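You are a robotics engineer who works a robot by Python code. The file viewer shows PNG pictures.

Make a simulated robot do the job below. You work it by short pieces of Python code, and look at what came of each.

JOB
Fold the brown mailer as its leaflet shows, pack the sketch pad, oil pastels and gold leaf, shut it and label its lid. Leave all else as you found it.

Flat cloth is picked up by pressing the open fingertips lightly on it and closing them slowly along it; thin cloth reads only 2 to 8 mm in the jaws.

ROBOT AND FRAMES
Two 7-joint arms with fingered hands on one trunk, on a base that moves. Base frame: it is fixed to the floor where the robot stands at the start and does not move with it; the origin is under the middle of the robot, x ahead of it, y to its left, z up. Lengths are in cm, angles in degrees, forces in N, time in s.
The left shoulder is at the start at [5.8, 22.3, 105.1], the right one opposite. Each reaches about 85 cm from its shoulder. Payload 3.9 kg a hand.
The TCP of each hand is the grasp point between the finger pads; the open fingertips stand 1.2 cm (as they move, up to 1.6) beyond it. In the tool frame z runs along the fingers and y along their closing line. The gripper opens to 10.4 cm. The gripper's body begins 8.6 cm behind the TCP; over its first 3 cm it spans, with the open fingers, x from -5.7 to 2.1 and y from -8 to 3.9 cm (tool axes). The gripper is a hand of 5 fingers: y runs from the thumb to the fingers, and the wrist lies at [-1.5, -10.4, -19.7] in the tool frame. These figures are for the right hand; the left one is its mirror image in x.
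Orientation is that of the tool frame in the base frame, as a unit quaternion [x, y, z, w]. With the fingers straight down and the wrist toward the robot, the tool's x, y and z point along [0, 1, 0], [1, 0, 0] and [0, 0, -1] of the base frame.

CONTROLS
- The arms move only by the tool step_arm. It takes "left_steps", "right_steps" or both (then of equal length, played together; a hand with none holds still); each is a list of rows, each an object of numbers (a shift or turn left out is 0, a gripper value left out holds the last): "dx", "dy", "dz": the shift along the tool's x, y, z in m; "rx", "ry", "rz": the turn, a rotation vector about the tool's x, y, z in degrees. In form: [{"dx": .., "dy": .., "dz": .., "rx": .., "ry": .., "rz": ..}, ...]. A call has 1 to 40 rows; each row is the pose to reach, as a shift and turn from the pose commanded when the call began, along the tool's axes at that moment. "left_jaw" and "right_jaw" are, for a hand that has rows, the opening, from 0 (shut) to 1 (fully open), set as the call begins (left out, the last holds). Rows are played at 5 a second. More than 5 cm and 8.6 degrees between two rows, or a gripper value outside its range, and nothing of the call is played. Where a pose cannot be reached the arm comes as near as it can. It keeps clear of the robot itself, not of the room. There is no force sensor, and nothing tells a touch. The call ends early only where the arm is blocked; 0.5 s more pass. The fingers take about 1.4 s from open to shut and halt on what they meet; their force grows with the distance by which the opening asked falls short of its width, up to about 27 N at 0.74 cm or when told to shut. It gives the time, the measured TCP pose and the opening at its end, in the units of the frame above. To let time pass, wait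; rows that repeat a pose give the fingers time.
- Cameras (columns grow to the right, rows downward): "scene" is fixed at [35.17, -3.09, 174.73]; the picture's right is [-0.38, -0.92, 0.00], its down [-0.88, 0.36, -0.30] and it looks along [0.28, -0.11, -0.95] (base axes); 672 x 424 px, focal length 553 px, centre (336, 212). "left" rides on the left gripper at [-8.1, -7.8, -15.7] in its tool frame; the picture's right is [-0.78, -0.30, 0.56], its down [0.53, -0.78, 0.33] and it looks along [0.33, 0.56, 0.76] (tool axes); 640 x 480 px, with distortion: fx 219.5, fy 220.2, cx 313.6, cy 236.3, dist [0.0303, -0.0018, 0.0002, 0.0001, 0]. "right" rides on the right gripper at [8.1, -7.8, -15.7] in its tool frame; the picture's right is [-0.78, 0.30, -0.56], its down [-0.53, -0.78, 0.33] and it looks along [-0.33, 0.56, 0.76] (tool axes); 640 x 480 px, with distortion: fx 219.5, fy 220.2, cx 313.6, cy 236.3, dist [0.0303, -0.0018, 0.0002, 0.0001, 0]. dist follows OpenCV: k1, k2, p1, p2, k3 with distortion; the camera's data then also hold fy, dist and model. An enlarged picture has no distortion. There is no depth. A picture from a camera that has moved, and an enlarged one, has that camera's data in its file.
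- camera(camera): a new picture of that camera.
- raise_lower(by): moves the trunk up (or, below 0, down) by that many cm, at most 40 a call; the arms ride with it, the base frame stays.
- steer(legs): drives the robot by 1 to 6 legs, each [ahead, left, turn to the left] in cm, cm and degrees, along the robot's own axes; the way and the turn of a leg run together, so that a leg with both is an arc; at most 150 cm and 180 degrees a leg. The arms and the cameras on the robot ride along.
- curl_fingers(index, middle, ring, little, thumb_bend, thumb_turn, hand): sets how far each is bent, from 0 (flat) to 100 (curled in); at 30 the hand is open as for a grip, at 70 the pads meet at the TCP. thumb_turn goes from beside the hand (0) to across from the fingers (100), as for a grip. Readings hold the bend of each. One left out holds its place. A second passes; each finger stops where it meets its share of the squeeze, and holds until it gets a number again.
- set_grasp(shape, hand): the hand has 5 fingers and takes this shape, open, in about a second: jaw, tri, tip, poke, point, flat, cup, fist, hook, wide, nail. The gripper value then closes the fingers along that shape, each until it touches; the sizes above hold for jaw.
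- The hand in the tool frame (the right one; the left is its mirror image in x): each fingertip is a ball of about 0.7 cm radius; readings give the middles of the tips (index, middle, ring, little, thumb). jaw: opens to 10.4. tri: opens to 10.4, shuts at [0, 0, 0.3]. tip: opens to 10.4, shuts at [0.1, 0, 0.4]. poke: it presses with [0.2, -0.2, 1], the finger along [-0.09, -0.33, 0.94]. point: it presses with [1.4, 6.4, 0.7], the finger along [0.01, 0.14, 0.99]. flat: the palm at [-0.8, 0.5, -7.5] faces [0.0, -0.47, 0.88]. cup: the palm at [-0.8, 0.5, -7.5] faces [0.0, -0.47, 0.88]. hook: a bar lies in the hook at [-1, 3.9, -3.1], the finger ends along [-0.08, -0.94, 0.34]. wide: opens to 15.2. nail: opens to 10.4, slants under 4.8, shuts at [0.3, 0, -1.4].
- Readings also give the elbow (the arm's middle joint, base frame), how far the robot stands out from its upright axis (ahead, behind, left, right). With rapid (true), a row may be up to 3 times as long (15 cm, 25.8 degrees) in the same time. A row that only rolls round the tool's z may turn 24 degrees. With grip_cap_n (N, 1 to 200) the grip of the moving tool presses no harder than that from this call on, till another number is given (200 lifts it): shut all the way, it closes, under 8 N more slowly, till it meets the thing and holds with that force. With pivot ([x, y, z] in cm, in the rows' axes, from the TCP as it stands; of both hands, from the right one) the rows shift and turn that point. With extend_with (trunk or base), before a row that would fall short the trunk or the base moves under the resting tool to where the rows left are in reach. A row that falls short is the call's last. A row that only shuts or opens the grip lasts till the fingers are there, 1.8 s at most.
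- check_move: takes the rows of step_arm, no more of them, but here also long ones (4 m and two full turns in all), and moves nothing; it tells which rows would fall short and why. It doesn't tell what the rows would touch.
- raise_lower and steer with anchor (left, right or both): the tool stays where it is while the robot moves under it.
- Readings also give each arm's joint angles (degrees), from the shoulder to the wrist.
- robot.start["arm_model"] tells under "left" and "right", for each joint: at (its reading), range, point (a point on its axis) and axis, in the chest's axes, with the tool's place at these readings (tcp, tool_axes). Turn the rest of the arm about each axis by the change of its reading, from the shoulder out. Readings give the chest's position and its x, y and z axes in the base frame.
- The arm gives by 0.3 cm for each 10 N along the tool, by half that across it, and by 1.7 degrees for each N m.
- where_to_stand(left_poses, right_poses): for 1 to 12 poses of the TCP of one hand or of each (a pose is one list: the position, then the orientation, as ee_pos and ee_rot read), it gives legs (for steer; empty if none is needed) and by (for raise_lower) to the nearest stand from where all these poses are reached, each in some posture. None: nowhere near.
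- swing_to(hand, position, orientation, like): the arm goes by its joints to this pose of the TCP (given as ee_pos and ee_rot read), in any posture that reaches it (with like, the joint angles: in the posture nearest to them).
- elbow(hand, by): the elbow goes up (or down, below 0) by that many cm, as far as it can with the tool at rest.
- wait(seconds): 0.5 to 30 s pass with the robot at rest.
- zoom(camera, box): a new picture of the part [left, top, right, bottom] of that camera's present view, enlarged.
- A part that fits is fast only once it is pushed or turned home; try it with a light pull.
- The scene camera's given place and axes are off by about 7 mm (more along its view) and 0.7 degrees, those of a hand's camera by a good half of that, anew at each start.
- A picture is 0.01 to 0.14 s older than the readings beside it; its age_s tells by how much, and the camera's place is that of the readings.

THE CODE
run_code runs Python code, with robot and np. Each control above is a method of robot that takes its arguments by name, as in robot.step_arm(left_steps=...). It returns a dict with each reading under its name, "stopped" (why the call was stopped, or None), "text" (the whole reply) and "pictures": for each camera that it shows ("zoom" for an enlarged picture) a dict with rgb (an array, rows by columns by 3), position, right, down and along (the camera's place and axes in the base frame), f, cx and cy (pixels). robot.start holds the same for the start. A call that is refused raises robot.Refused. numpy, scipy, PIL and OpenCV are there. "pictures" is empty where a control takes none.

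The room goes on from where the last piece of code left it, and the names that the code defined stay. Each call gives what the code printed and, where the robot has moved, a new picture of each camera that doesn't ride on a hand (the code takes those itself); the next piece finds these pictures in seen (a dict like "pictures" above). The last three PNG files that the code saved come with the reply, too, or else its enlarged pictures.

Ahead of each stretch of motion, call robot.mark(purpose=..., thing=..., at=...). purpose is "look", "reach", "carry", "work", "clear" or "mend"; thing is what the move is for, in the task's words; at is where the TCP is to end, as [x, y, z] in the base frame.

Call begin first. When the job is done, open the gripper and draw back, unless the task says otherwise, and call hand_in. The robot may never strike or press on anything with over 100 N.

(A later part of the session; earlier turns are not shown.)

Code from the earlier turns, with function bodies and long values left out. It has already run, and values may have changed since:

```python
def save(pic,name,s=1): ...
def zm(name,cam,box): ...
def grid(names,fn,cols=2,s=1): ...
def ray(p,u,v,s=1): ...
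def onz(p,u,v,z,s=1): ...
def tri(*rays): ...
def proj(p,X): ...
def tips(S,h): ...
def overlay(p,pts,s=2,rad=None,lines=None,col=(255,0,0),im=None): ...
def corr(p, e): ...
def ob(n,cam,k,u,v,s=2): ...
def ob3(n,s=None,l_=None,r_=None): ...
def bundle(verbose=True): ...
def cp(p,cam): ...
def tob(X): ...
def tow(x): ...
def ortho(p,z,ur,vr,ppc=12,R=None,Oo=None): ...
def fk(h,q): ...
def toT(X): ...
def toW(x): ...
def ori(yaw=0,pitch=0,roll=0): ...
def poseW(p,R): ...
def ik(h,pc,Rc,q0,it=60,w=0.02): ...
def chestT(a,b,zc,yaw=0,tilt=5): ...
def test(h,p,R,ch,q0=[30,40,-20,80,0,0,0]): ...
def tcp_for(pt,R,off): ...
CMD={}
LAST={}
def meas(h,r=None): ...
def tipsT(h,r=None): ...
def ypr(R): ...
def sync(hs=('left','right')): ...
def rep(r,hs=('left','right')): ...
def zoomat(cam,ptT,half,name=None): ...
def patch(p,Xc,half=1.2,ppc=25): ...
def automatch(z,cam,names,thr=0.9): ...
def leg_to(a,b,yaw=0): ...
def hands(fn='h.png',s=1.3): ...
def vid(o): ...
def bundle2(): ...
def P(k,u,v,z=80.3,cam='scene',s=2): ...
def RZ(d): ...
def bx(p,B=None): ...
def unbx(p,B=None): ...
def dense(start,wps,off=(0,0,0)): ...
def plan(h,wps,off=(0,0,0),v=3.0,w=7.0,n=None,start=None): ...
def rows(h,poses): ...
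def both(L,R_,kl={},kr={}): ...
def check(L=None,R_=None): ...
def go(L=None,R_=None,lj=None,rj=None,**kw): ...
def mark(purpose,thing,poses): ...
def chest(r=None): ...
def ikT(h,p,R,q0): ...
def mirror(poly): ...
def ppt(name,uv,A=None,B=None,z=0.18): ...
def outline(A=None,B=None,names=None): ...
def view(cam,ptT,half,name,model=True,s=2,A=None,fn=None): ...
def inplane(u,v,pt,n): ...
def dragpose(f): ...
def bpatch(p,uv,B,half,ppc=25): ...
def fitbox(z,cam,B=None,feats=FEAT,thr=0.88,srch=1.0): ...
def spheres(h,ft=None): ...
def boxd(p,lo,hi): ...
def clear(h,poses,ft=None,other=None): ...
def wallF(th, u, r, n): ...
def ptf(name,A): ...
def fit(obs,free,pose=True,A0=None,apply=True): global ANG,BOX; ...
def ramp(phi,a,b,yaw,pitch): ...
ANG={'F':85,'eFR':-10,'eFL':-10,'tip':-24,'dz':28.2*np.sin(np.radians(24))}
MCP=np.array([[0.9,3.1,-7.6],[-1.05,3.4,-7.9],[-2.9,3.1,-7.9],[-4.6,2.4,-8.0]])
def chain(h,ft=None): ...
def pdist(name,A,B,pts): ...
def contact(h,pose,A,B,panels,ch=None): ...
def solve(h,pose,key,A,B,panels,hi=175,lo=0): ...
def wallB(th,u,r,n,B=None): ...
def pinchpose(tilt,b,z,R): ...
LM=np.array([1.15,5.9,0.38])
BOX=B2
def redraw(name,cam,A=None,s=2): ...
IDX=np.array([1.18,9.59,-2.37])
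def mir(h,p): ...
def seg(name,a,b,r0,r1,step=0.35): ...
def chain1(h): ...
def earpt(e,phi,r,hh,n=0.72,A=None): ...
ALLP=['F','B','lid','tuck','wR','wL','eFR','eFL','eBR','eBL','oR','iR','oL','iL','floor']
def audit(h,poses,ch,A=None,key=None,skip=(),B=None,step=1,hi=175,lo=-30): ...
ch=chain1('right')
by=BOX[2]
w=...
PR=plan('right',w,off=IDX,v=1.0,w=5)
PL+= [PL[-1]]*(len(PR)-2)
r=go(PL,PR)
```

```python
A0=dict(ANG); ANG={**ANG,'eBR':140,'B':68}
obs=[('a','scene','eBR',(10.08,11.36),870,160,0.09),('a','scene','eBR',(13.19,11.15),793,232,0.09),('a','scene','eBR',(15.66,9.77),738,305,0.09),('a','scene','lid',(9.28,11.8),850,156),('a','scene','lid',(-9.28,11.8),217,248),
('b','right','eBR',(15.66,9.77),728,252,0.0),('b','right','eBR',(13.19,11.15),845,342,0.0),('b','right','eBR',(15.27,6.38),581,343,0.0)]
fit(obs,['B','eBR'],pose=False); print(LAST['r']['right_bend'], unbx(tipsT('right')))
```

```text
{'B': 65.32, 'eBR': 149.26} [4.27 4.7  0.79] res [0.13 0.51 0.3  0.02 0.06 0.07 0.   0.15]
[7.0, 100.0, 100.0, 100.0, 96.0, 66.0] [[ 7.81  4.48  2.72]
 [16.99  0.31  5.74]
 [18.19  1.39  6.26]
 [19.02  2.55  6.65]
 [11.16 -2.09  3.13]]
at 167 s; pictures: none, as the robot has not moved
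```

```python
for i in range(3): robot.camera(camera='scene'); robot.camera(camera='right')
ANG={**ANG,'B':80,'eBR':86}
IDX=np.array([0.9,9.3,-2.1])
def chain1(h,th=(4.2,2.68,-2.79)):
    out=[]; m=MCP[0]; Ln=np.linalg.norm(m-IDX)
    for d in np.arange(0,Ln,0.35): out.append(('I%.1f'%d,IDX+(m-IDX)*d/Ln,np.interp(d,[0,1,1.7,4.2,9],[0.72,0.75,0.88,0.98,1.15])))
    for i in (1,2,3):
        m=MCP[i]; p=m+[0,-1.0,5.0 if i<3 else 4.0]; q=p+[0,-2.6,0.0]
        out+=seg('IMRL'[i]+'p',m,p,1.15,0.95)+seg('IMRL'[i]+'m',p,q,0.95,0.8)
    th=np.array(th); out+=seg('Ta',th,th+[-0.2,-2.4,-1.8],0.85,1.0)+seg('Tb',th+[-0.2,-2.4,-1.8],[1.5,-3.5,-9.5],1.1,2.1)
    out+=[('palm',np.array([-1.5,-1.5,-10]),2.8),('cam',np.array([8.5,-8.6,-16.8]),2.6)]
    return [(n,mir(h,c),r) for n,c,r in out]
ch=chain1('right')
w=[(bx([10.3,2.6,3.4]),ori(62,5)),(bx([13.0,1.0,4.0]),ori(68,4)),(bx([15.3,-4.5,6.0]),ori(78,3)),(bx([15.6,-8.6,6.0]),ori(84,3)),(earpt('eFR',-38,4.9,2.8),ori(87,3))]
PR=plan('right',w,off=IDX,v=1.8,w=5)
print(unbx(np.array([p for p,_ in w])).round(1))
audit('right',PR,ch,skip=['eBR']); check(None,PR); clear('right',PR)
```

```text
[[ 10.3   2.6   3.4]
 [ 13.    1.    4. ]
 [ 15.3  -4.5   6. ]
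 [ 15.6  -8.6   6. ]
 [ 13.4 -10.4   1.8]]
0  | (1.83, 'B', 'I0.0')
1  | (2.26, 'iR', 'Rm2.4')
2  | (2.56, 'iR', 'Rm2.4')
3  | (2.97, 'oR', 'I0.0')
4  | (3.21, 'eFR', 'Ta0.0')
5  | (3.45, 'eFR', 'Ta0.0')
6  | (4.21, 'eFR', 'Ta0.0')
7  | (3.48, 'eFR', 'I0.0')
8  | (2.2, 'eFR', 'I0.0')
9  | (1.47, 'eFR', 'I0.0')
10  | (0.91, 'eFR', 'I0.0')
11  | (0.58, 'eFR', 'I0.0')
12  | (1.09, 'eFR', 'I1.8')
13  | (1.36, 'eFR', 'I2.4')
14 rows: every row is in reach
right fingertips at the last pose, as now bent (base frame): [[35.8, -57.1, 83.0], [35.5, -68.4, 85.0], [36.9, -69.2, 85.6], [38.2, -69.7, 86.0], [31.6, -63.4, 82.3]]
right {'table': (2.0, 't0', 0)}
at 171 s; pictures: scene
```

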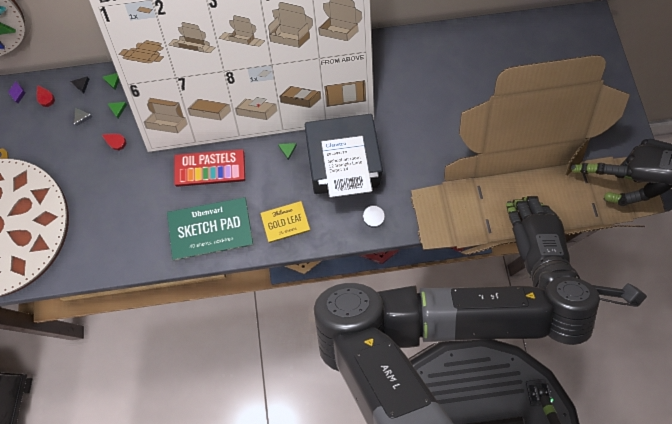

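```python
w=[(bx([10.3,2.6,3.4]),ori(62,5)),(bx([13.0,1.0,4.0]),ori(68,4)),(bx([15.6,-4.5,5.9]),ori(78,3)),(bx([15.8,-8.9,5.9]),ori(84,3)),(bx([14.4,-10.3,3.1]),ori(87,3))]
PR=plan('right',w,off=IDX,v=1.8,w=5)
audit('right',PR[-6:],ch,skip=['eBR'])
mark('reach','front right ear of the mailer',PR)
r=go(None,PR); print(r['right_fingertips'],r['right_bend'])
view('scene',[8,7,2],110,'a'); view('right',bx([9,0,2]),170,'b')
```

```text
0  | (3.41, 'eFR', 'I0.0')
1  | (2.07, 'eFR', 'I0.0')
2  | (1.47, 'eFR', 'I0.0')
3  | (1.09, 'eFR', 'I0.0')
4  | (1.03, 'eFR', 'I0.0')
5  | (1.37, 'eFR', 'I1.4')
t 174.7
left [ 1.75 -1.93  0.01] [-7.8 12.6 -2. ] w 9.56 err [-0.04 -0.23  0.48] 0.7deg q [ 51.  20. -90. 118.  -1. -91.  87.] elb [-32. -13.  16.]
right [28.02 -4.92  0.46] [86.9  3.   0. ] w 6.02 err [-0.01  0.06 -0.06] 0.1deg q [ 21.  65. -31. 104. 102. -69. -71.] elb [ 50. -32.  23.]
[[1.26, 9.58, -2.57], [-0.97, -0.66, -5.74], [-2.53, -1.03, -6.3], [-3.95, -1.06, -6.7], [3.87, 2.53, -2.62]] [0.0, 100.0, 100.0, 100.0, 96.0, 65.0]
at 177 s; pictures: scene, a.png, b.png
```

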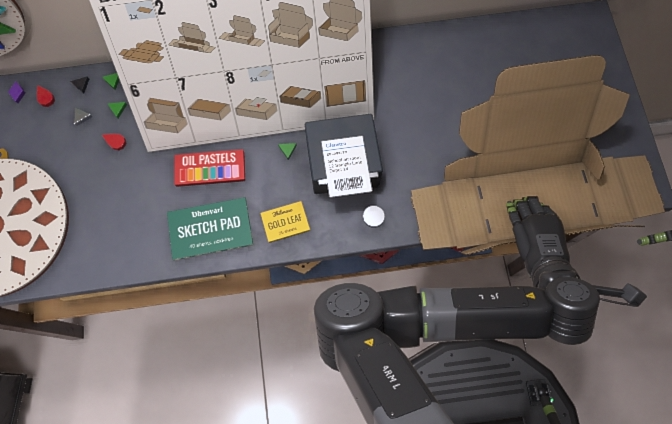

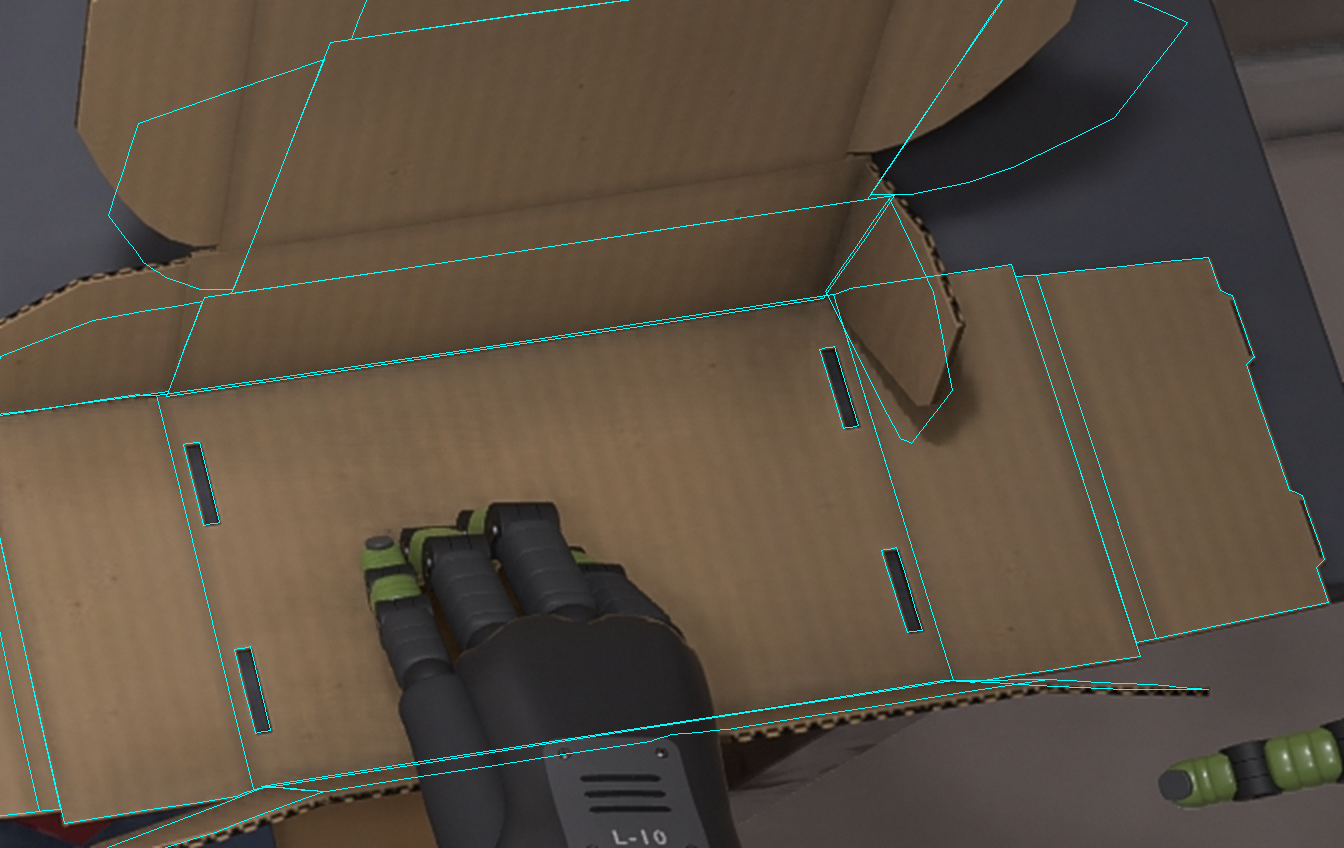

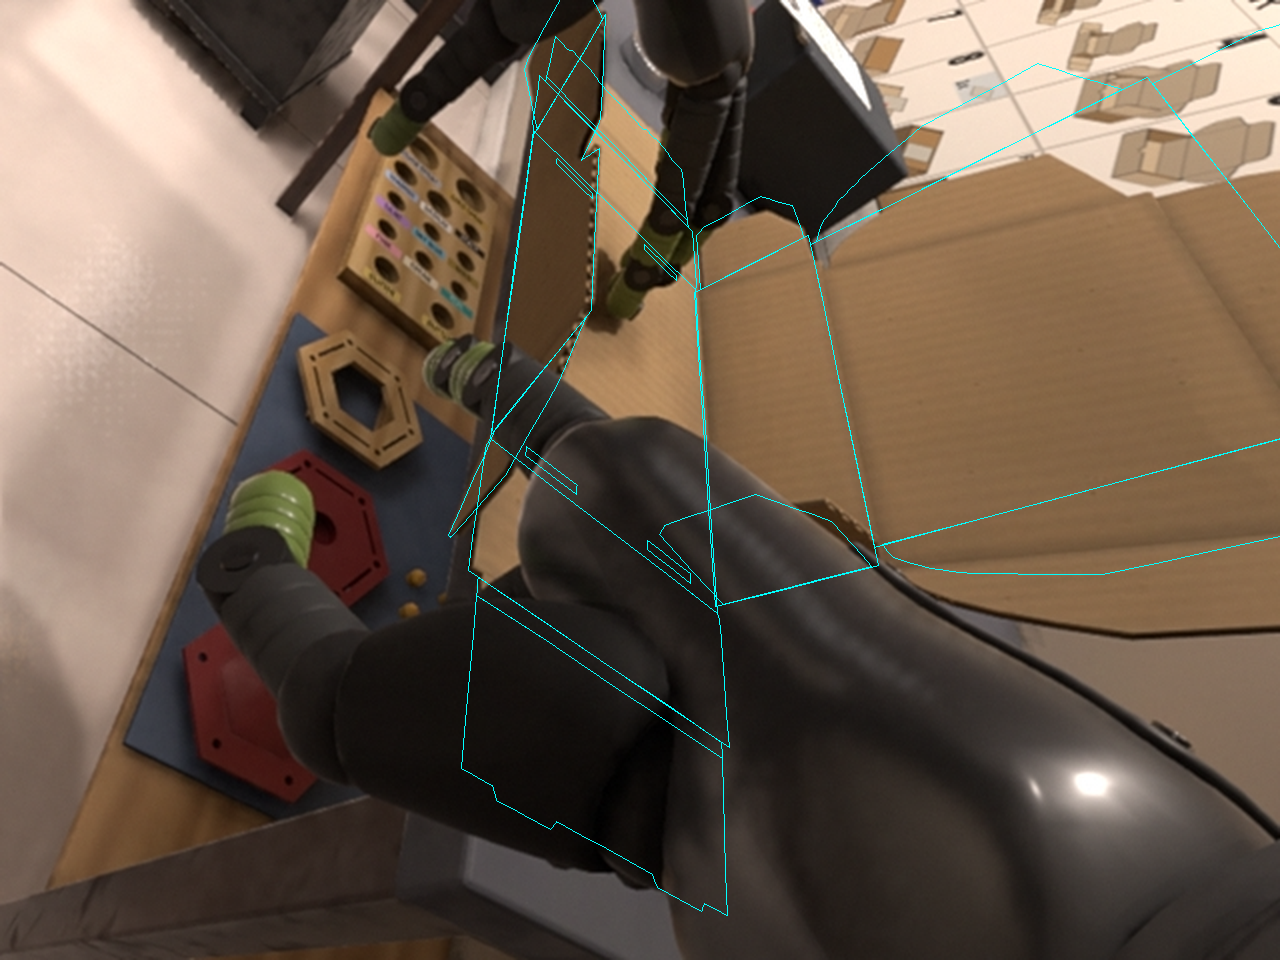

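```python
obs=[('a','scene','eBR',(15.66,9.77),962,325,0.09),('a','scene','eBR',(15.66,6.78),930,404,0.09),('a','scene','eBR',(13.19,11.15),925,235,0.09),('a','scene','lid',(9.28,11.8),848,154),('a','scene','lid',(-9.28,11.8),215,247)]
fit(obs,['B','eBR'],pose=False); redraw('a','scene')
```

```text
{'B': 63.92, 'eBR': 85.64} [4.27 4.7  0.79] res [0.06 0.02 0.07 0.02 0.04]
at 177 s; pictures: a.png
```

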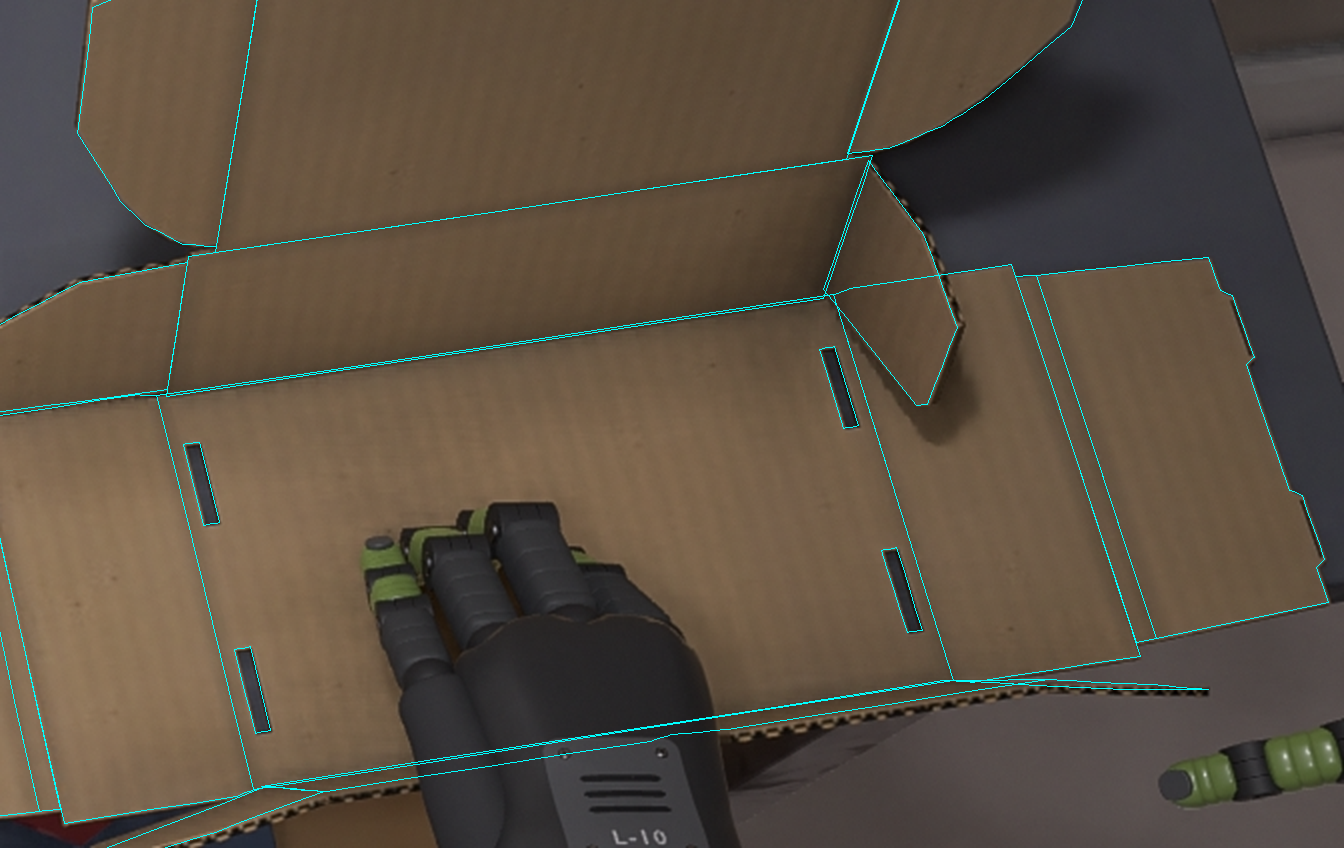

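```python
IDX=np.array([1.22,9.58,-2.45]); ch=chain1('right',(3.9,2.55,-2.65))
w=[(earpt('eFR',ph,r,hh),ori(y+by,pt)) for ph,r,hh,y,pt in [(-10,4.4,3.3,87,3),(20,4.3,3.0,87,3),(50,4.25,2.8,87,3),(75,4.2,2.7,87,3),(100,4.1,2.7,87,3),(120,4.0,2.7,86,3),(140,3.9,2.8,85,3),(157,3.8,2.8,84,3)]]
PR=plan('right',w,off=IDX,v=1.0,w=5)
audit('right',PR,ch,key='eFR'); check(None,PR); clear('right',PR)
```

```text
0 eFR=-26 by I0.3 at [ 15.3 -10.4  -0.6] | (2.36, 'iR', 'Rm0.0')
1 eFR=-14 by I1.0 at [ 15.4 -10.3  -0.6] | (1.98, 'iR', 'Rm0.0')
2 eFR=-3 by I1.4 at [ 15.5 -10.1  -0.8] | (1.83, 'iR', 'Rm0.0')
3 eFR=8 by I1.4 at [ 15.4 -10.   -0.8] | (1.97, 'iR', 'Rm0.0')
4 eFR=18 by I0.0 at [14.4 -9.1 -0.7] | (2.11, 'iR', 'Rm0.0')
5 eFR=31 by I0.0 at [14.2 -9.  -0.7] | (2.25, 'iR', 'Rm0.0')
6 eFR=44 by I0.0 at [14.3 -8.9 -0.7] | (2.41, 'iR', 'Rm0.0')
7 eFR=57 by I0.0 at [14.2 -8.9 -0.7] | (2.53, 'iR', 'Rm0.0')
8 eFR=69 by I0.0 at [14.2 -8.8 -0.7] | (2.6, 'iR', 'Ta0.0')
9 eFR=82 by I0.0 at [14.2 -8.8 -0.7] | (2.61, 'iR', 'Ta0.0')
10 eFR=96 by I0.0 at [14.1 -8.8 -0.7] | (2.64, 'iR', 'Ta0.0')
11 eFR=108 by I0.0 at [14.1 -8.8 -0.7] | (2.62, 'iR', 'Ta0.0')
12 eFR=122 by I0.0 at [14.  -8.8 -0.7] | (2.56, 'oR', 'Ta0.0')
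13 eFR=136 by I0.0 at [14.  -8.9 -0.7] | (2.51, 'F', 'I0.0')
14 eFR=150 by I0.0 at [13.9 -8.9 -0.7] | (1.82, 'F', 'I0.0')
15 eFR=157 by I0.0 at [13.9 -8.9 -0.7] | (1.48, 'F', 'I0.0')
16 rows: every row is in reach
right fingertips at the last pose, as now bent (base frame): [[43.9, -53.1, 83.6], [42.5, -63.7, 86.3], [43.8, -64.5, 86.9], [45.0, -65.1, 87.2], [38.9, -58.7, 83.5]]
right {'table': (2.7, 't0', 5)}
at 179 s; pictures: scene
```

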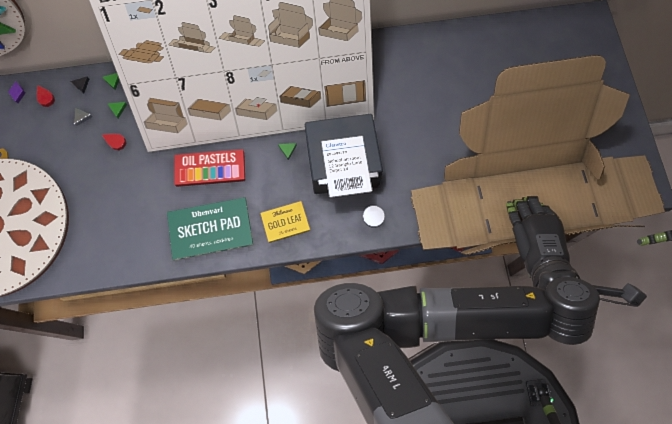

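```python
mark('work','front right ear of the mailer',PR)
r=go(None,PR); print(r['right_fingertips'],r['right_bend'])
ANG={**ANG,'eFR':148,'F':70}
view('scene',[10,3,2],90,'a'); view('right',bx([8,-4,2]),110,'b'); view('left',bx([8,-5,3]),110,'c')
```

```text
t 183.1
left [ 1.8  -1.79 -0.04] [-7.8 12.6 -2.1] w 9.56 err [ 0.02 -0.09  0.43] 0.6deg q [ 51.  20. -90. 118.  -1. -91.  87.] elb [-32. -13.  16.]
right [20.92  0.49  0.4 ] [84.8  3.2  0.2] w 6.18 err [ 0.16 -0.01 -0.08] 0.3deg q [ 33.  51. -38.  99.  91. -72. -59.] elb [ 46. -26.  18.]
[[1.31, 9.78, -2.76], [-0.97, -0.66, -5.74], [-2.53, -1.03, -6.3], [-3.95, -1.06, -6.7], [3.93, 2.61, -2.49]] [0.0, 100.0, 100.0, 100.0, 96.0, 64.0]
at 187 s; pictures: scene, a.png, b.png, c.png
```

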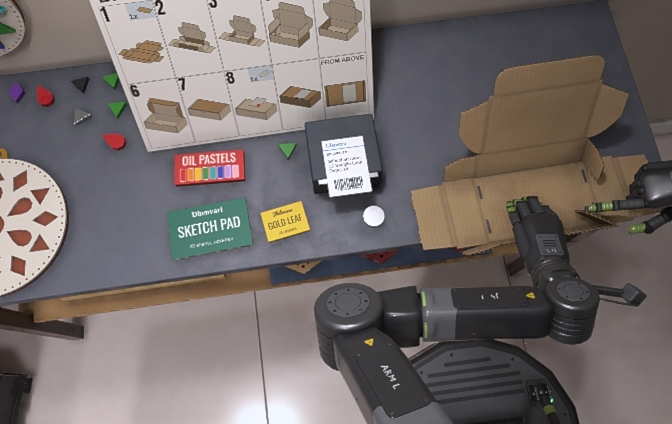

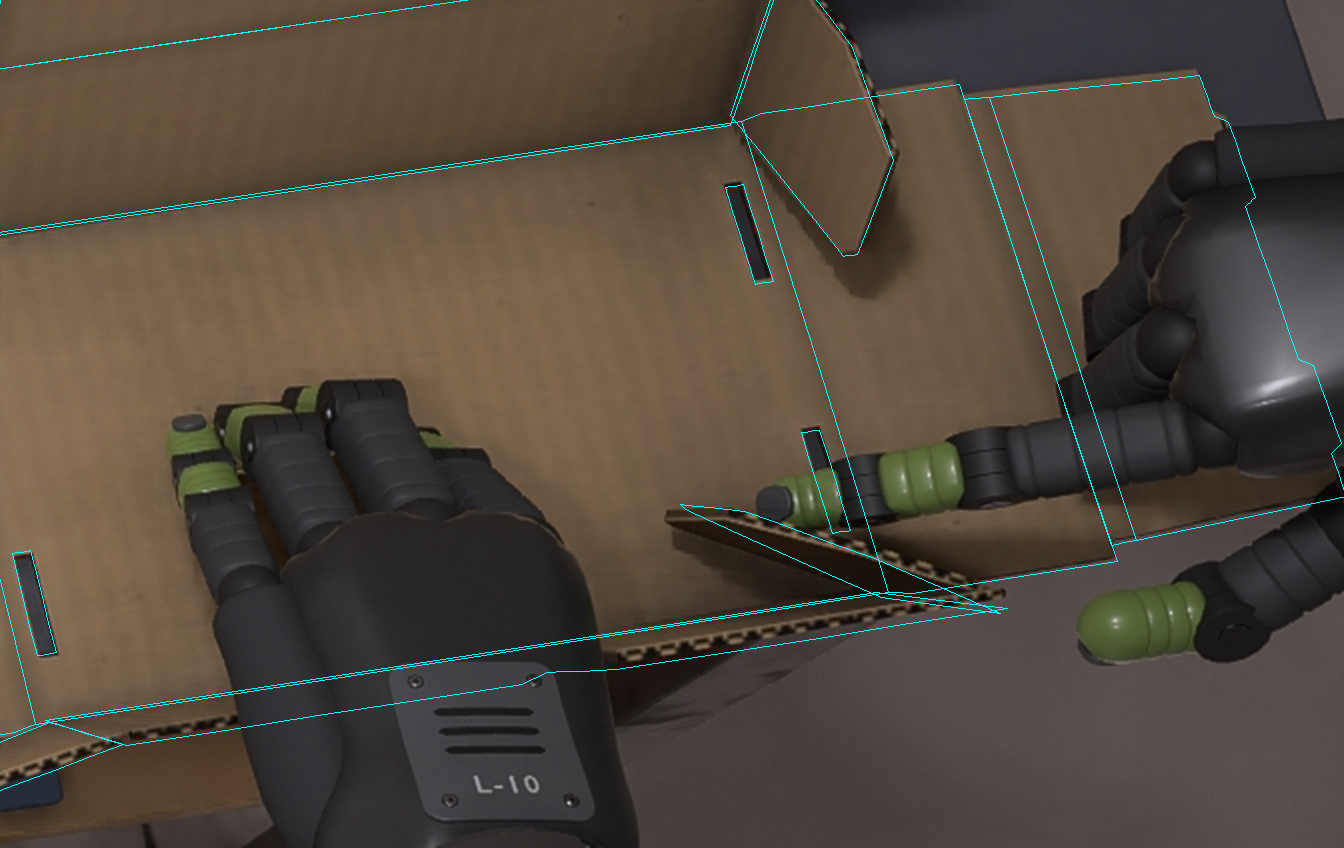

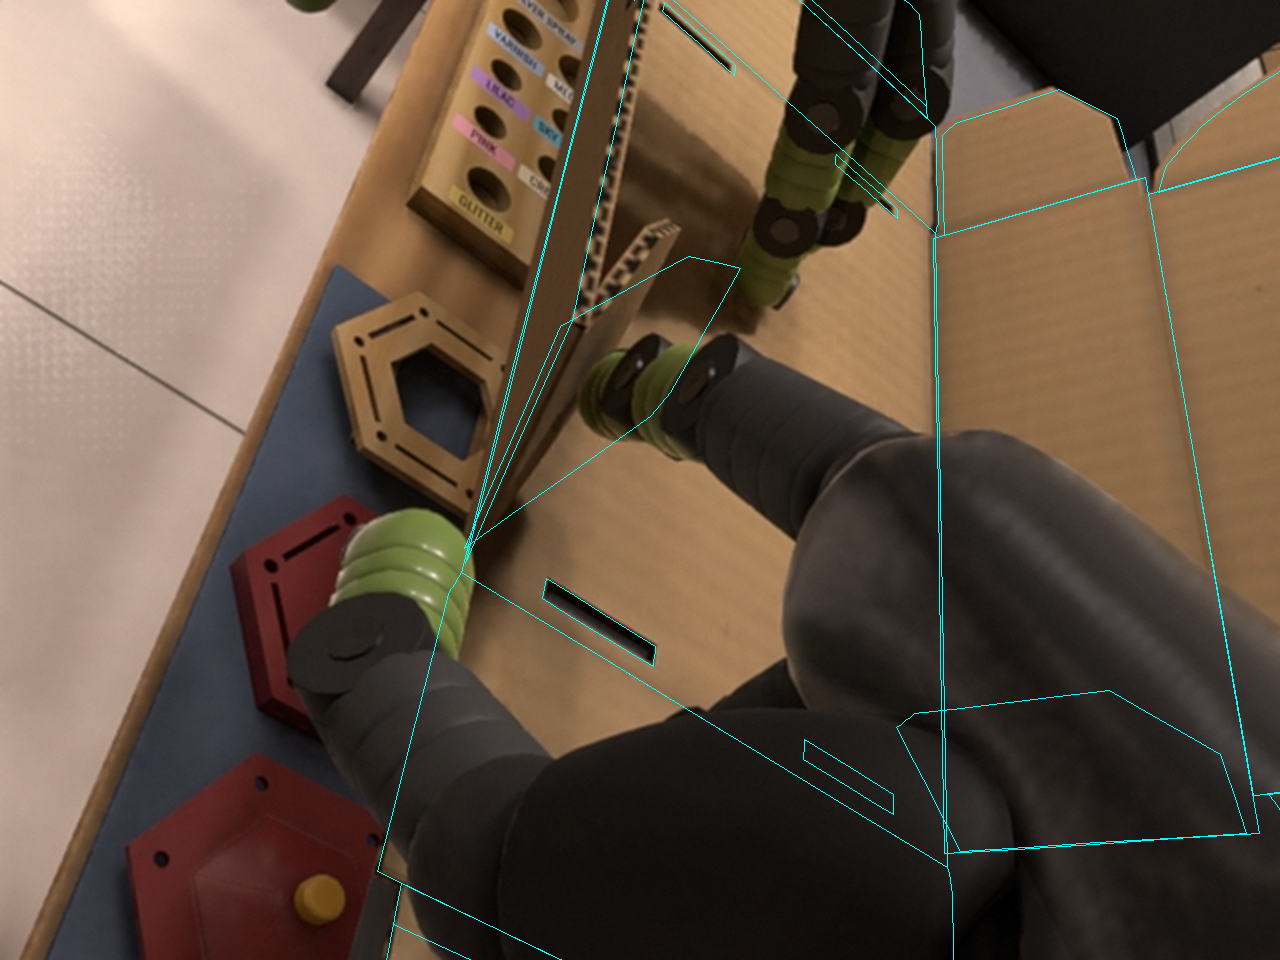

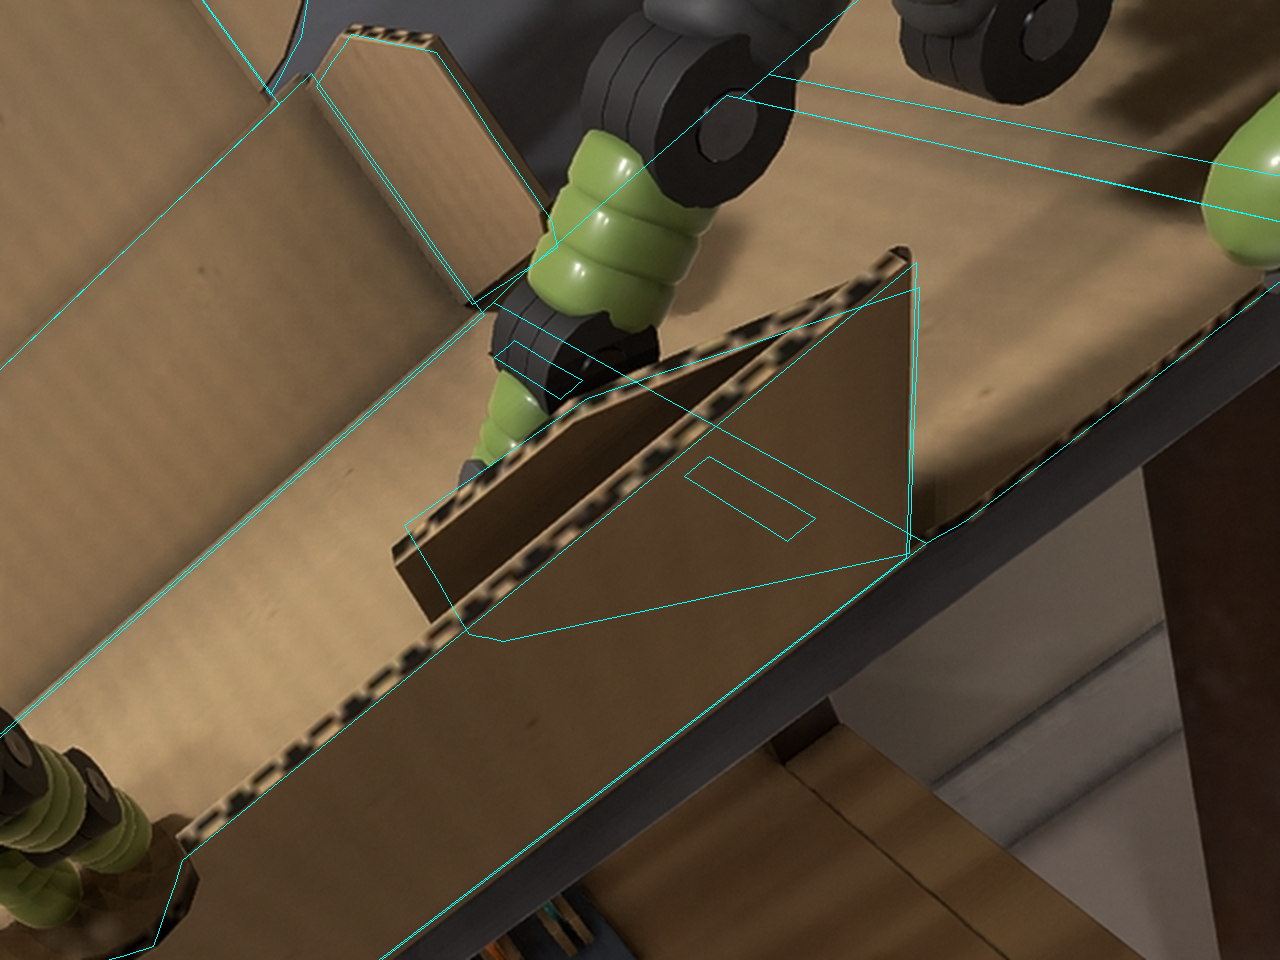

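```python
ANG={**ANG,'eFR':89,'F':74}; BOX=np.array([4.27,4.72,0.95]); by=BOX[2]
RH=ori(88,-22)
w=[(earpt('eFR',125,4.1,2.9),ori(85,3)),(earpt('eFR',95,4.3,3.3),ori(86,0)),(bx([11.6,-1.6,6.6]),ori(87,-5))]
PR1=plan('right',w,off=IDX,v=1.2,w=5)
audit('right',PR1,ch,key='eFR')
w2=[(bx([9.0,-1.2,8.3]),ori(88,-14)),(bx([3.0,-1.0,7.0]),RH),(bx([0.8,-1.0,3.0]),RH),(bx([0.8,-1.0,0.9]),RH)]
PR2=plan('right',w2,off=IDX,v=2,w=5,start=PR1[-1])
audit('right',PR2,ch,skip=['floor']); check(None,PR1+PR2)
```

```text
0 eFR=148 by I0.0 at [13.8 -8.9 -0.7] | (1.89, 'F', 'I0.0')
1 eFR=130 by I0.0 at [14.  -9.  -0.7] | (2.73, 'oR', 'Ta0.0')
2 eFR=115 by I0.0 at [14.1 -9.1 -0.7] | (3.07, 'oR', 'Ta0.0')
3 eFR=98 by I0.0 at [14.3 -9.3 -0.7] | (3.51, 'F', 'I0.0')
4 eFR=90 by I0.0 at [15.  -9.9 -0.7] | (3.49, 'eBR', 'I0.0')
5  | (3.49, 'eBR', 'I0.0')
6  | (3.51, 'eBR', 'I0.0')
0  | (1.17, 'eFR', 'I0.0')
1  | (2.0, 'eFR', 'I0.0')
2  | (2.84, 'eFR', 'I0.0')
3  | (3.9, 'eFR', 'I0.3')
4  | (3.21, 'eFR', 'Ta0.0')
5  | (2.93, 'eFR', 'Ta0.0')
6  | (1.86, 'eBR', 'Rm0.3')
7  | (0.81, 'eBR', 'Rm1.8')
8  | (-0.4, 'eBR', 'Rm2.4')
9  | (-0.54, 'eBR', 'Lm2.4')
17 rows: every row is in reach
right fingertips at the last pose, as now bent (base frame): [[49.1, -48.1, 81.0], [48.7, -56.7, 87.9], [50.1, -57.2, 88.6], [51.5, -57.5, 89.0], [44.4, -53.3, 83.9]]
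at 189 s; pictures: scene
```

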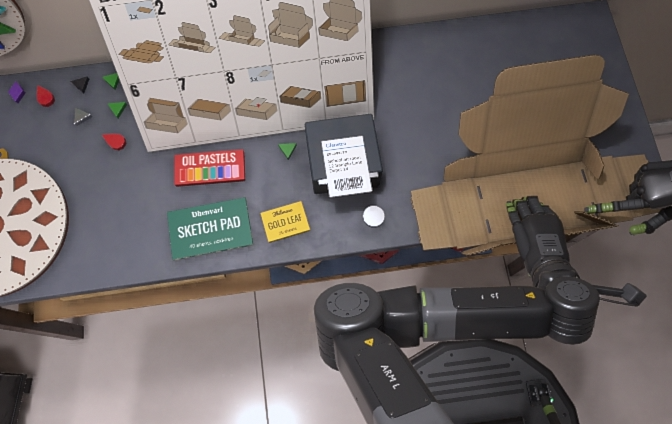

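```python
RH=ori(86,-33)
w2=[(bx([9.0,-1.2,8.3]),ori(88,-16)),(bx([3.0,-1.0,7.0]),ori(87,-28)),(bx([0.3,-1.0,3.5]),RH),(bx([0.2,-1.0,1.3]),RH)]
PR2=plan('right',w2,off=IDX,v=2,w=5,start=PR1[-1])
audit('right',PR2,ch,skip=['floor'],step=2); check(None,PR1+PR2)
wl=[(bx([-3.2,-0.4,4.5]),ori(-8,12,-2)),(bx([-5.0,-0.4,9.0]),ori(-18,6)),(bx([-10,0.5,11.5]),ori(-40,-5))]
PL2=plan('left',wl,off=LM,n=len(PR2))
chL=chain('left'); audit('left',PL2,chL,skip=['floor'],step=2)
PL=[CMD['left']]*len(PR1)+PL2
check(PL,PR1+PR2); clear('left',PL,other=PR1+PR2)
```

```text
0  | (1.15, 'eFR', 'I0.0')
2  | (2.64, 'eFR', 'I0.0')
4  | (3.79, 'eFR', 'Ta0.0')
6  | (3.29, 'eBR', 'Rm0.0')
8  | (1.94, 'eBR', 'Rm2.4')
9  | (1.39, 'eBR', 'Rm2.4')
17 rows: every row is in reach
right fingertips at the last pose, as now bent (base frame): [[48.7, -46.3, 81.8], [49.0, -54.7, 89.8], [50.5, -55.1, 90.4], [51.8, -55.5, 90.8], [44.7, -52.1, 85.4]]
0  | (2.58, 'F', 'T7.0')
2  | (3.32, 'F', 'T2.0')
4  | (4.23, 'F', 'T0.0')
6  | (5.22, 'eFL', 'T0.0')
8  | (7.27, 'eFL', 'T0.0')
9  | (8.01, 'eFL', 'T0.0')
17 rows: every row is in reach
left fingertips at the last pose, as now bent (base frame): [[51.4, -38.8, 91.9], [52.8, -37.8, 91.8], [54.2, -36.9, 92.1], [55.5, -36.1, 94.1], [45.0, -28.8, 93.0]]
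right fingertips at the last pose, as now bent (base frame): [[49.8, -46.6, 81.8], [49.0, -54.7, 89.8], [50.5, -55.1, 90.4], [51.8, -55.5, 90.8], [44.7, -52.1, 85.4]]
left {'table': (-0.4, 't1', 0)}
at 192 s; pictures: scene
```

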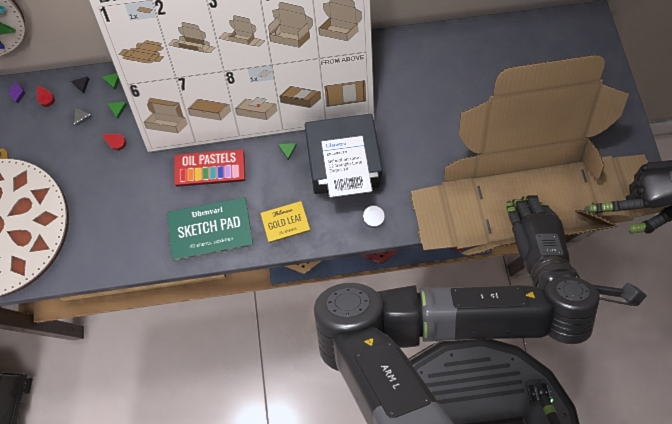

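```python
w2[-1]=(bx([0.2,-1.0,0.35]),RH)
PR2=plan('right',w2,off=IDX,v=2,w=5,start=PR1[-1]); PL2=plan('left',wl,off=LM,n=len(PR2))
PL=[CMD['left']]*len(PR1)+PL2
mark('reach','floor of the mailer, to hold it for the left ears',PR2)
r=go(PL,PR1+PR2); print(r['right_fingertips'],r['right_bend'],unbx(tipsT('right'))[0])
mark('reach','rear left ear of the mailer',PL2)
r=robot.curl_fingers(hand='left',index=0,middle=100,ring=100,little=100,thumb_bend=90,thumb_turn=25); LAST['r']=r
view('scene',[4,6,2],130,'a'); view('right',bx([0,0,2]),250,'b'); view('left',bx([-6,0,3]),250,'c')
```

```text
t 196.9
left [-8.7  -0.47 12.39] [-39.8  -4.9  -0.1] w 9.56 err [-0.09 -0.31 -0.  ] 0.3deg q [ 71.  43. -72. 125.  58. -76.  40.] elb [-44. -14.  28.]
right [13.76  4.62  3.67] [ 86.  -31.9   0.2] w 6.01 err [-0.16  0.33  0.16] 1.1deg q [ 59.  28. -60.  93.  63. -98. -32.] elb [ 35. -13.  21.]
[[1.23, 9.71, -2.6], [-0.97, -0.66, -5.74], [-2.53, -1.03, -6.3], [-3.95, -1.06, -6.7], [3.98, 2.68, -2.7]] [0.0, 100.0, 100.0, 100.0, 96.0, 60.0] [-0.2  -0.65  0.75]
at 199 s; pictures: scene, a.png, b.png, c.png
```

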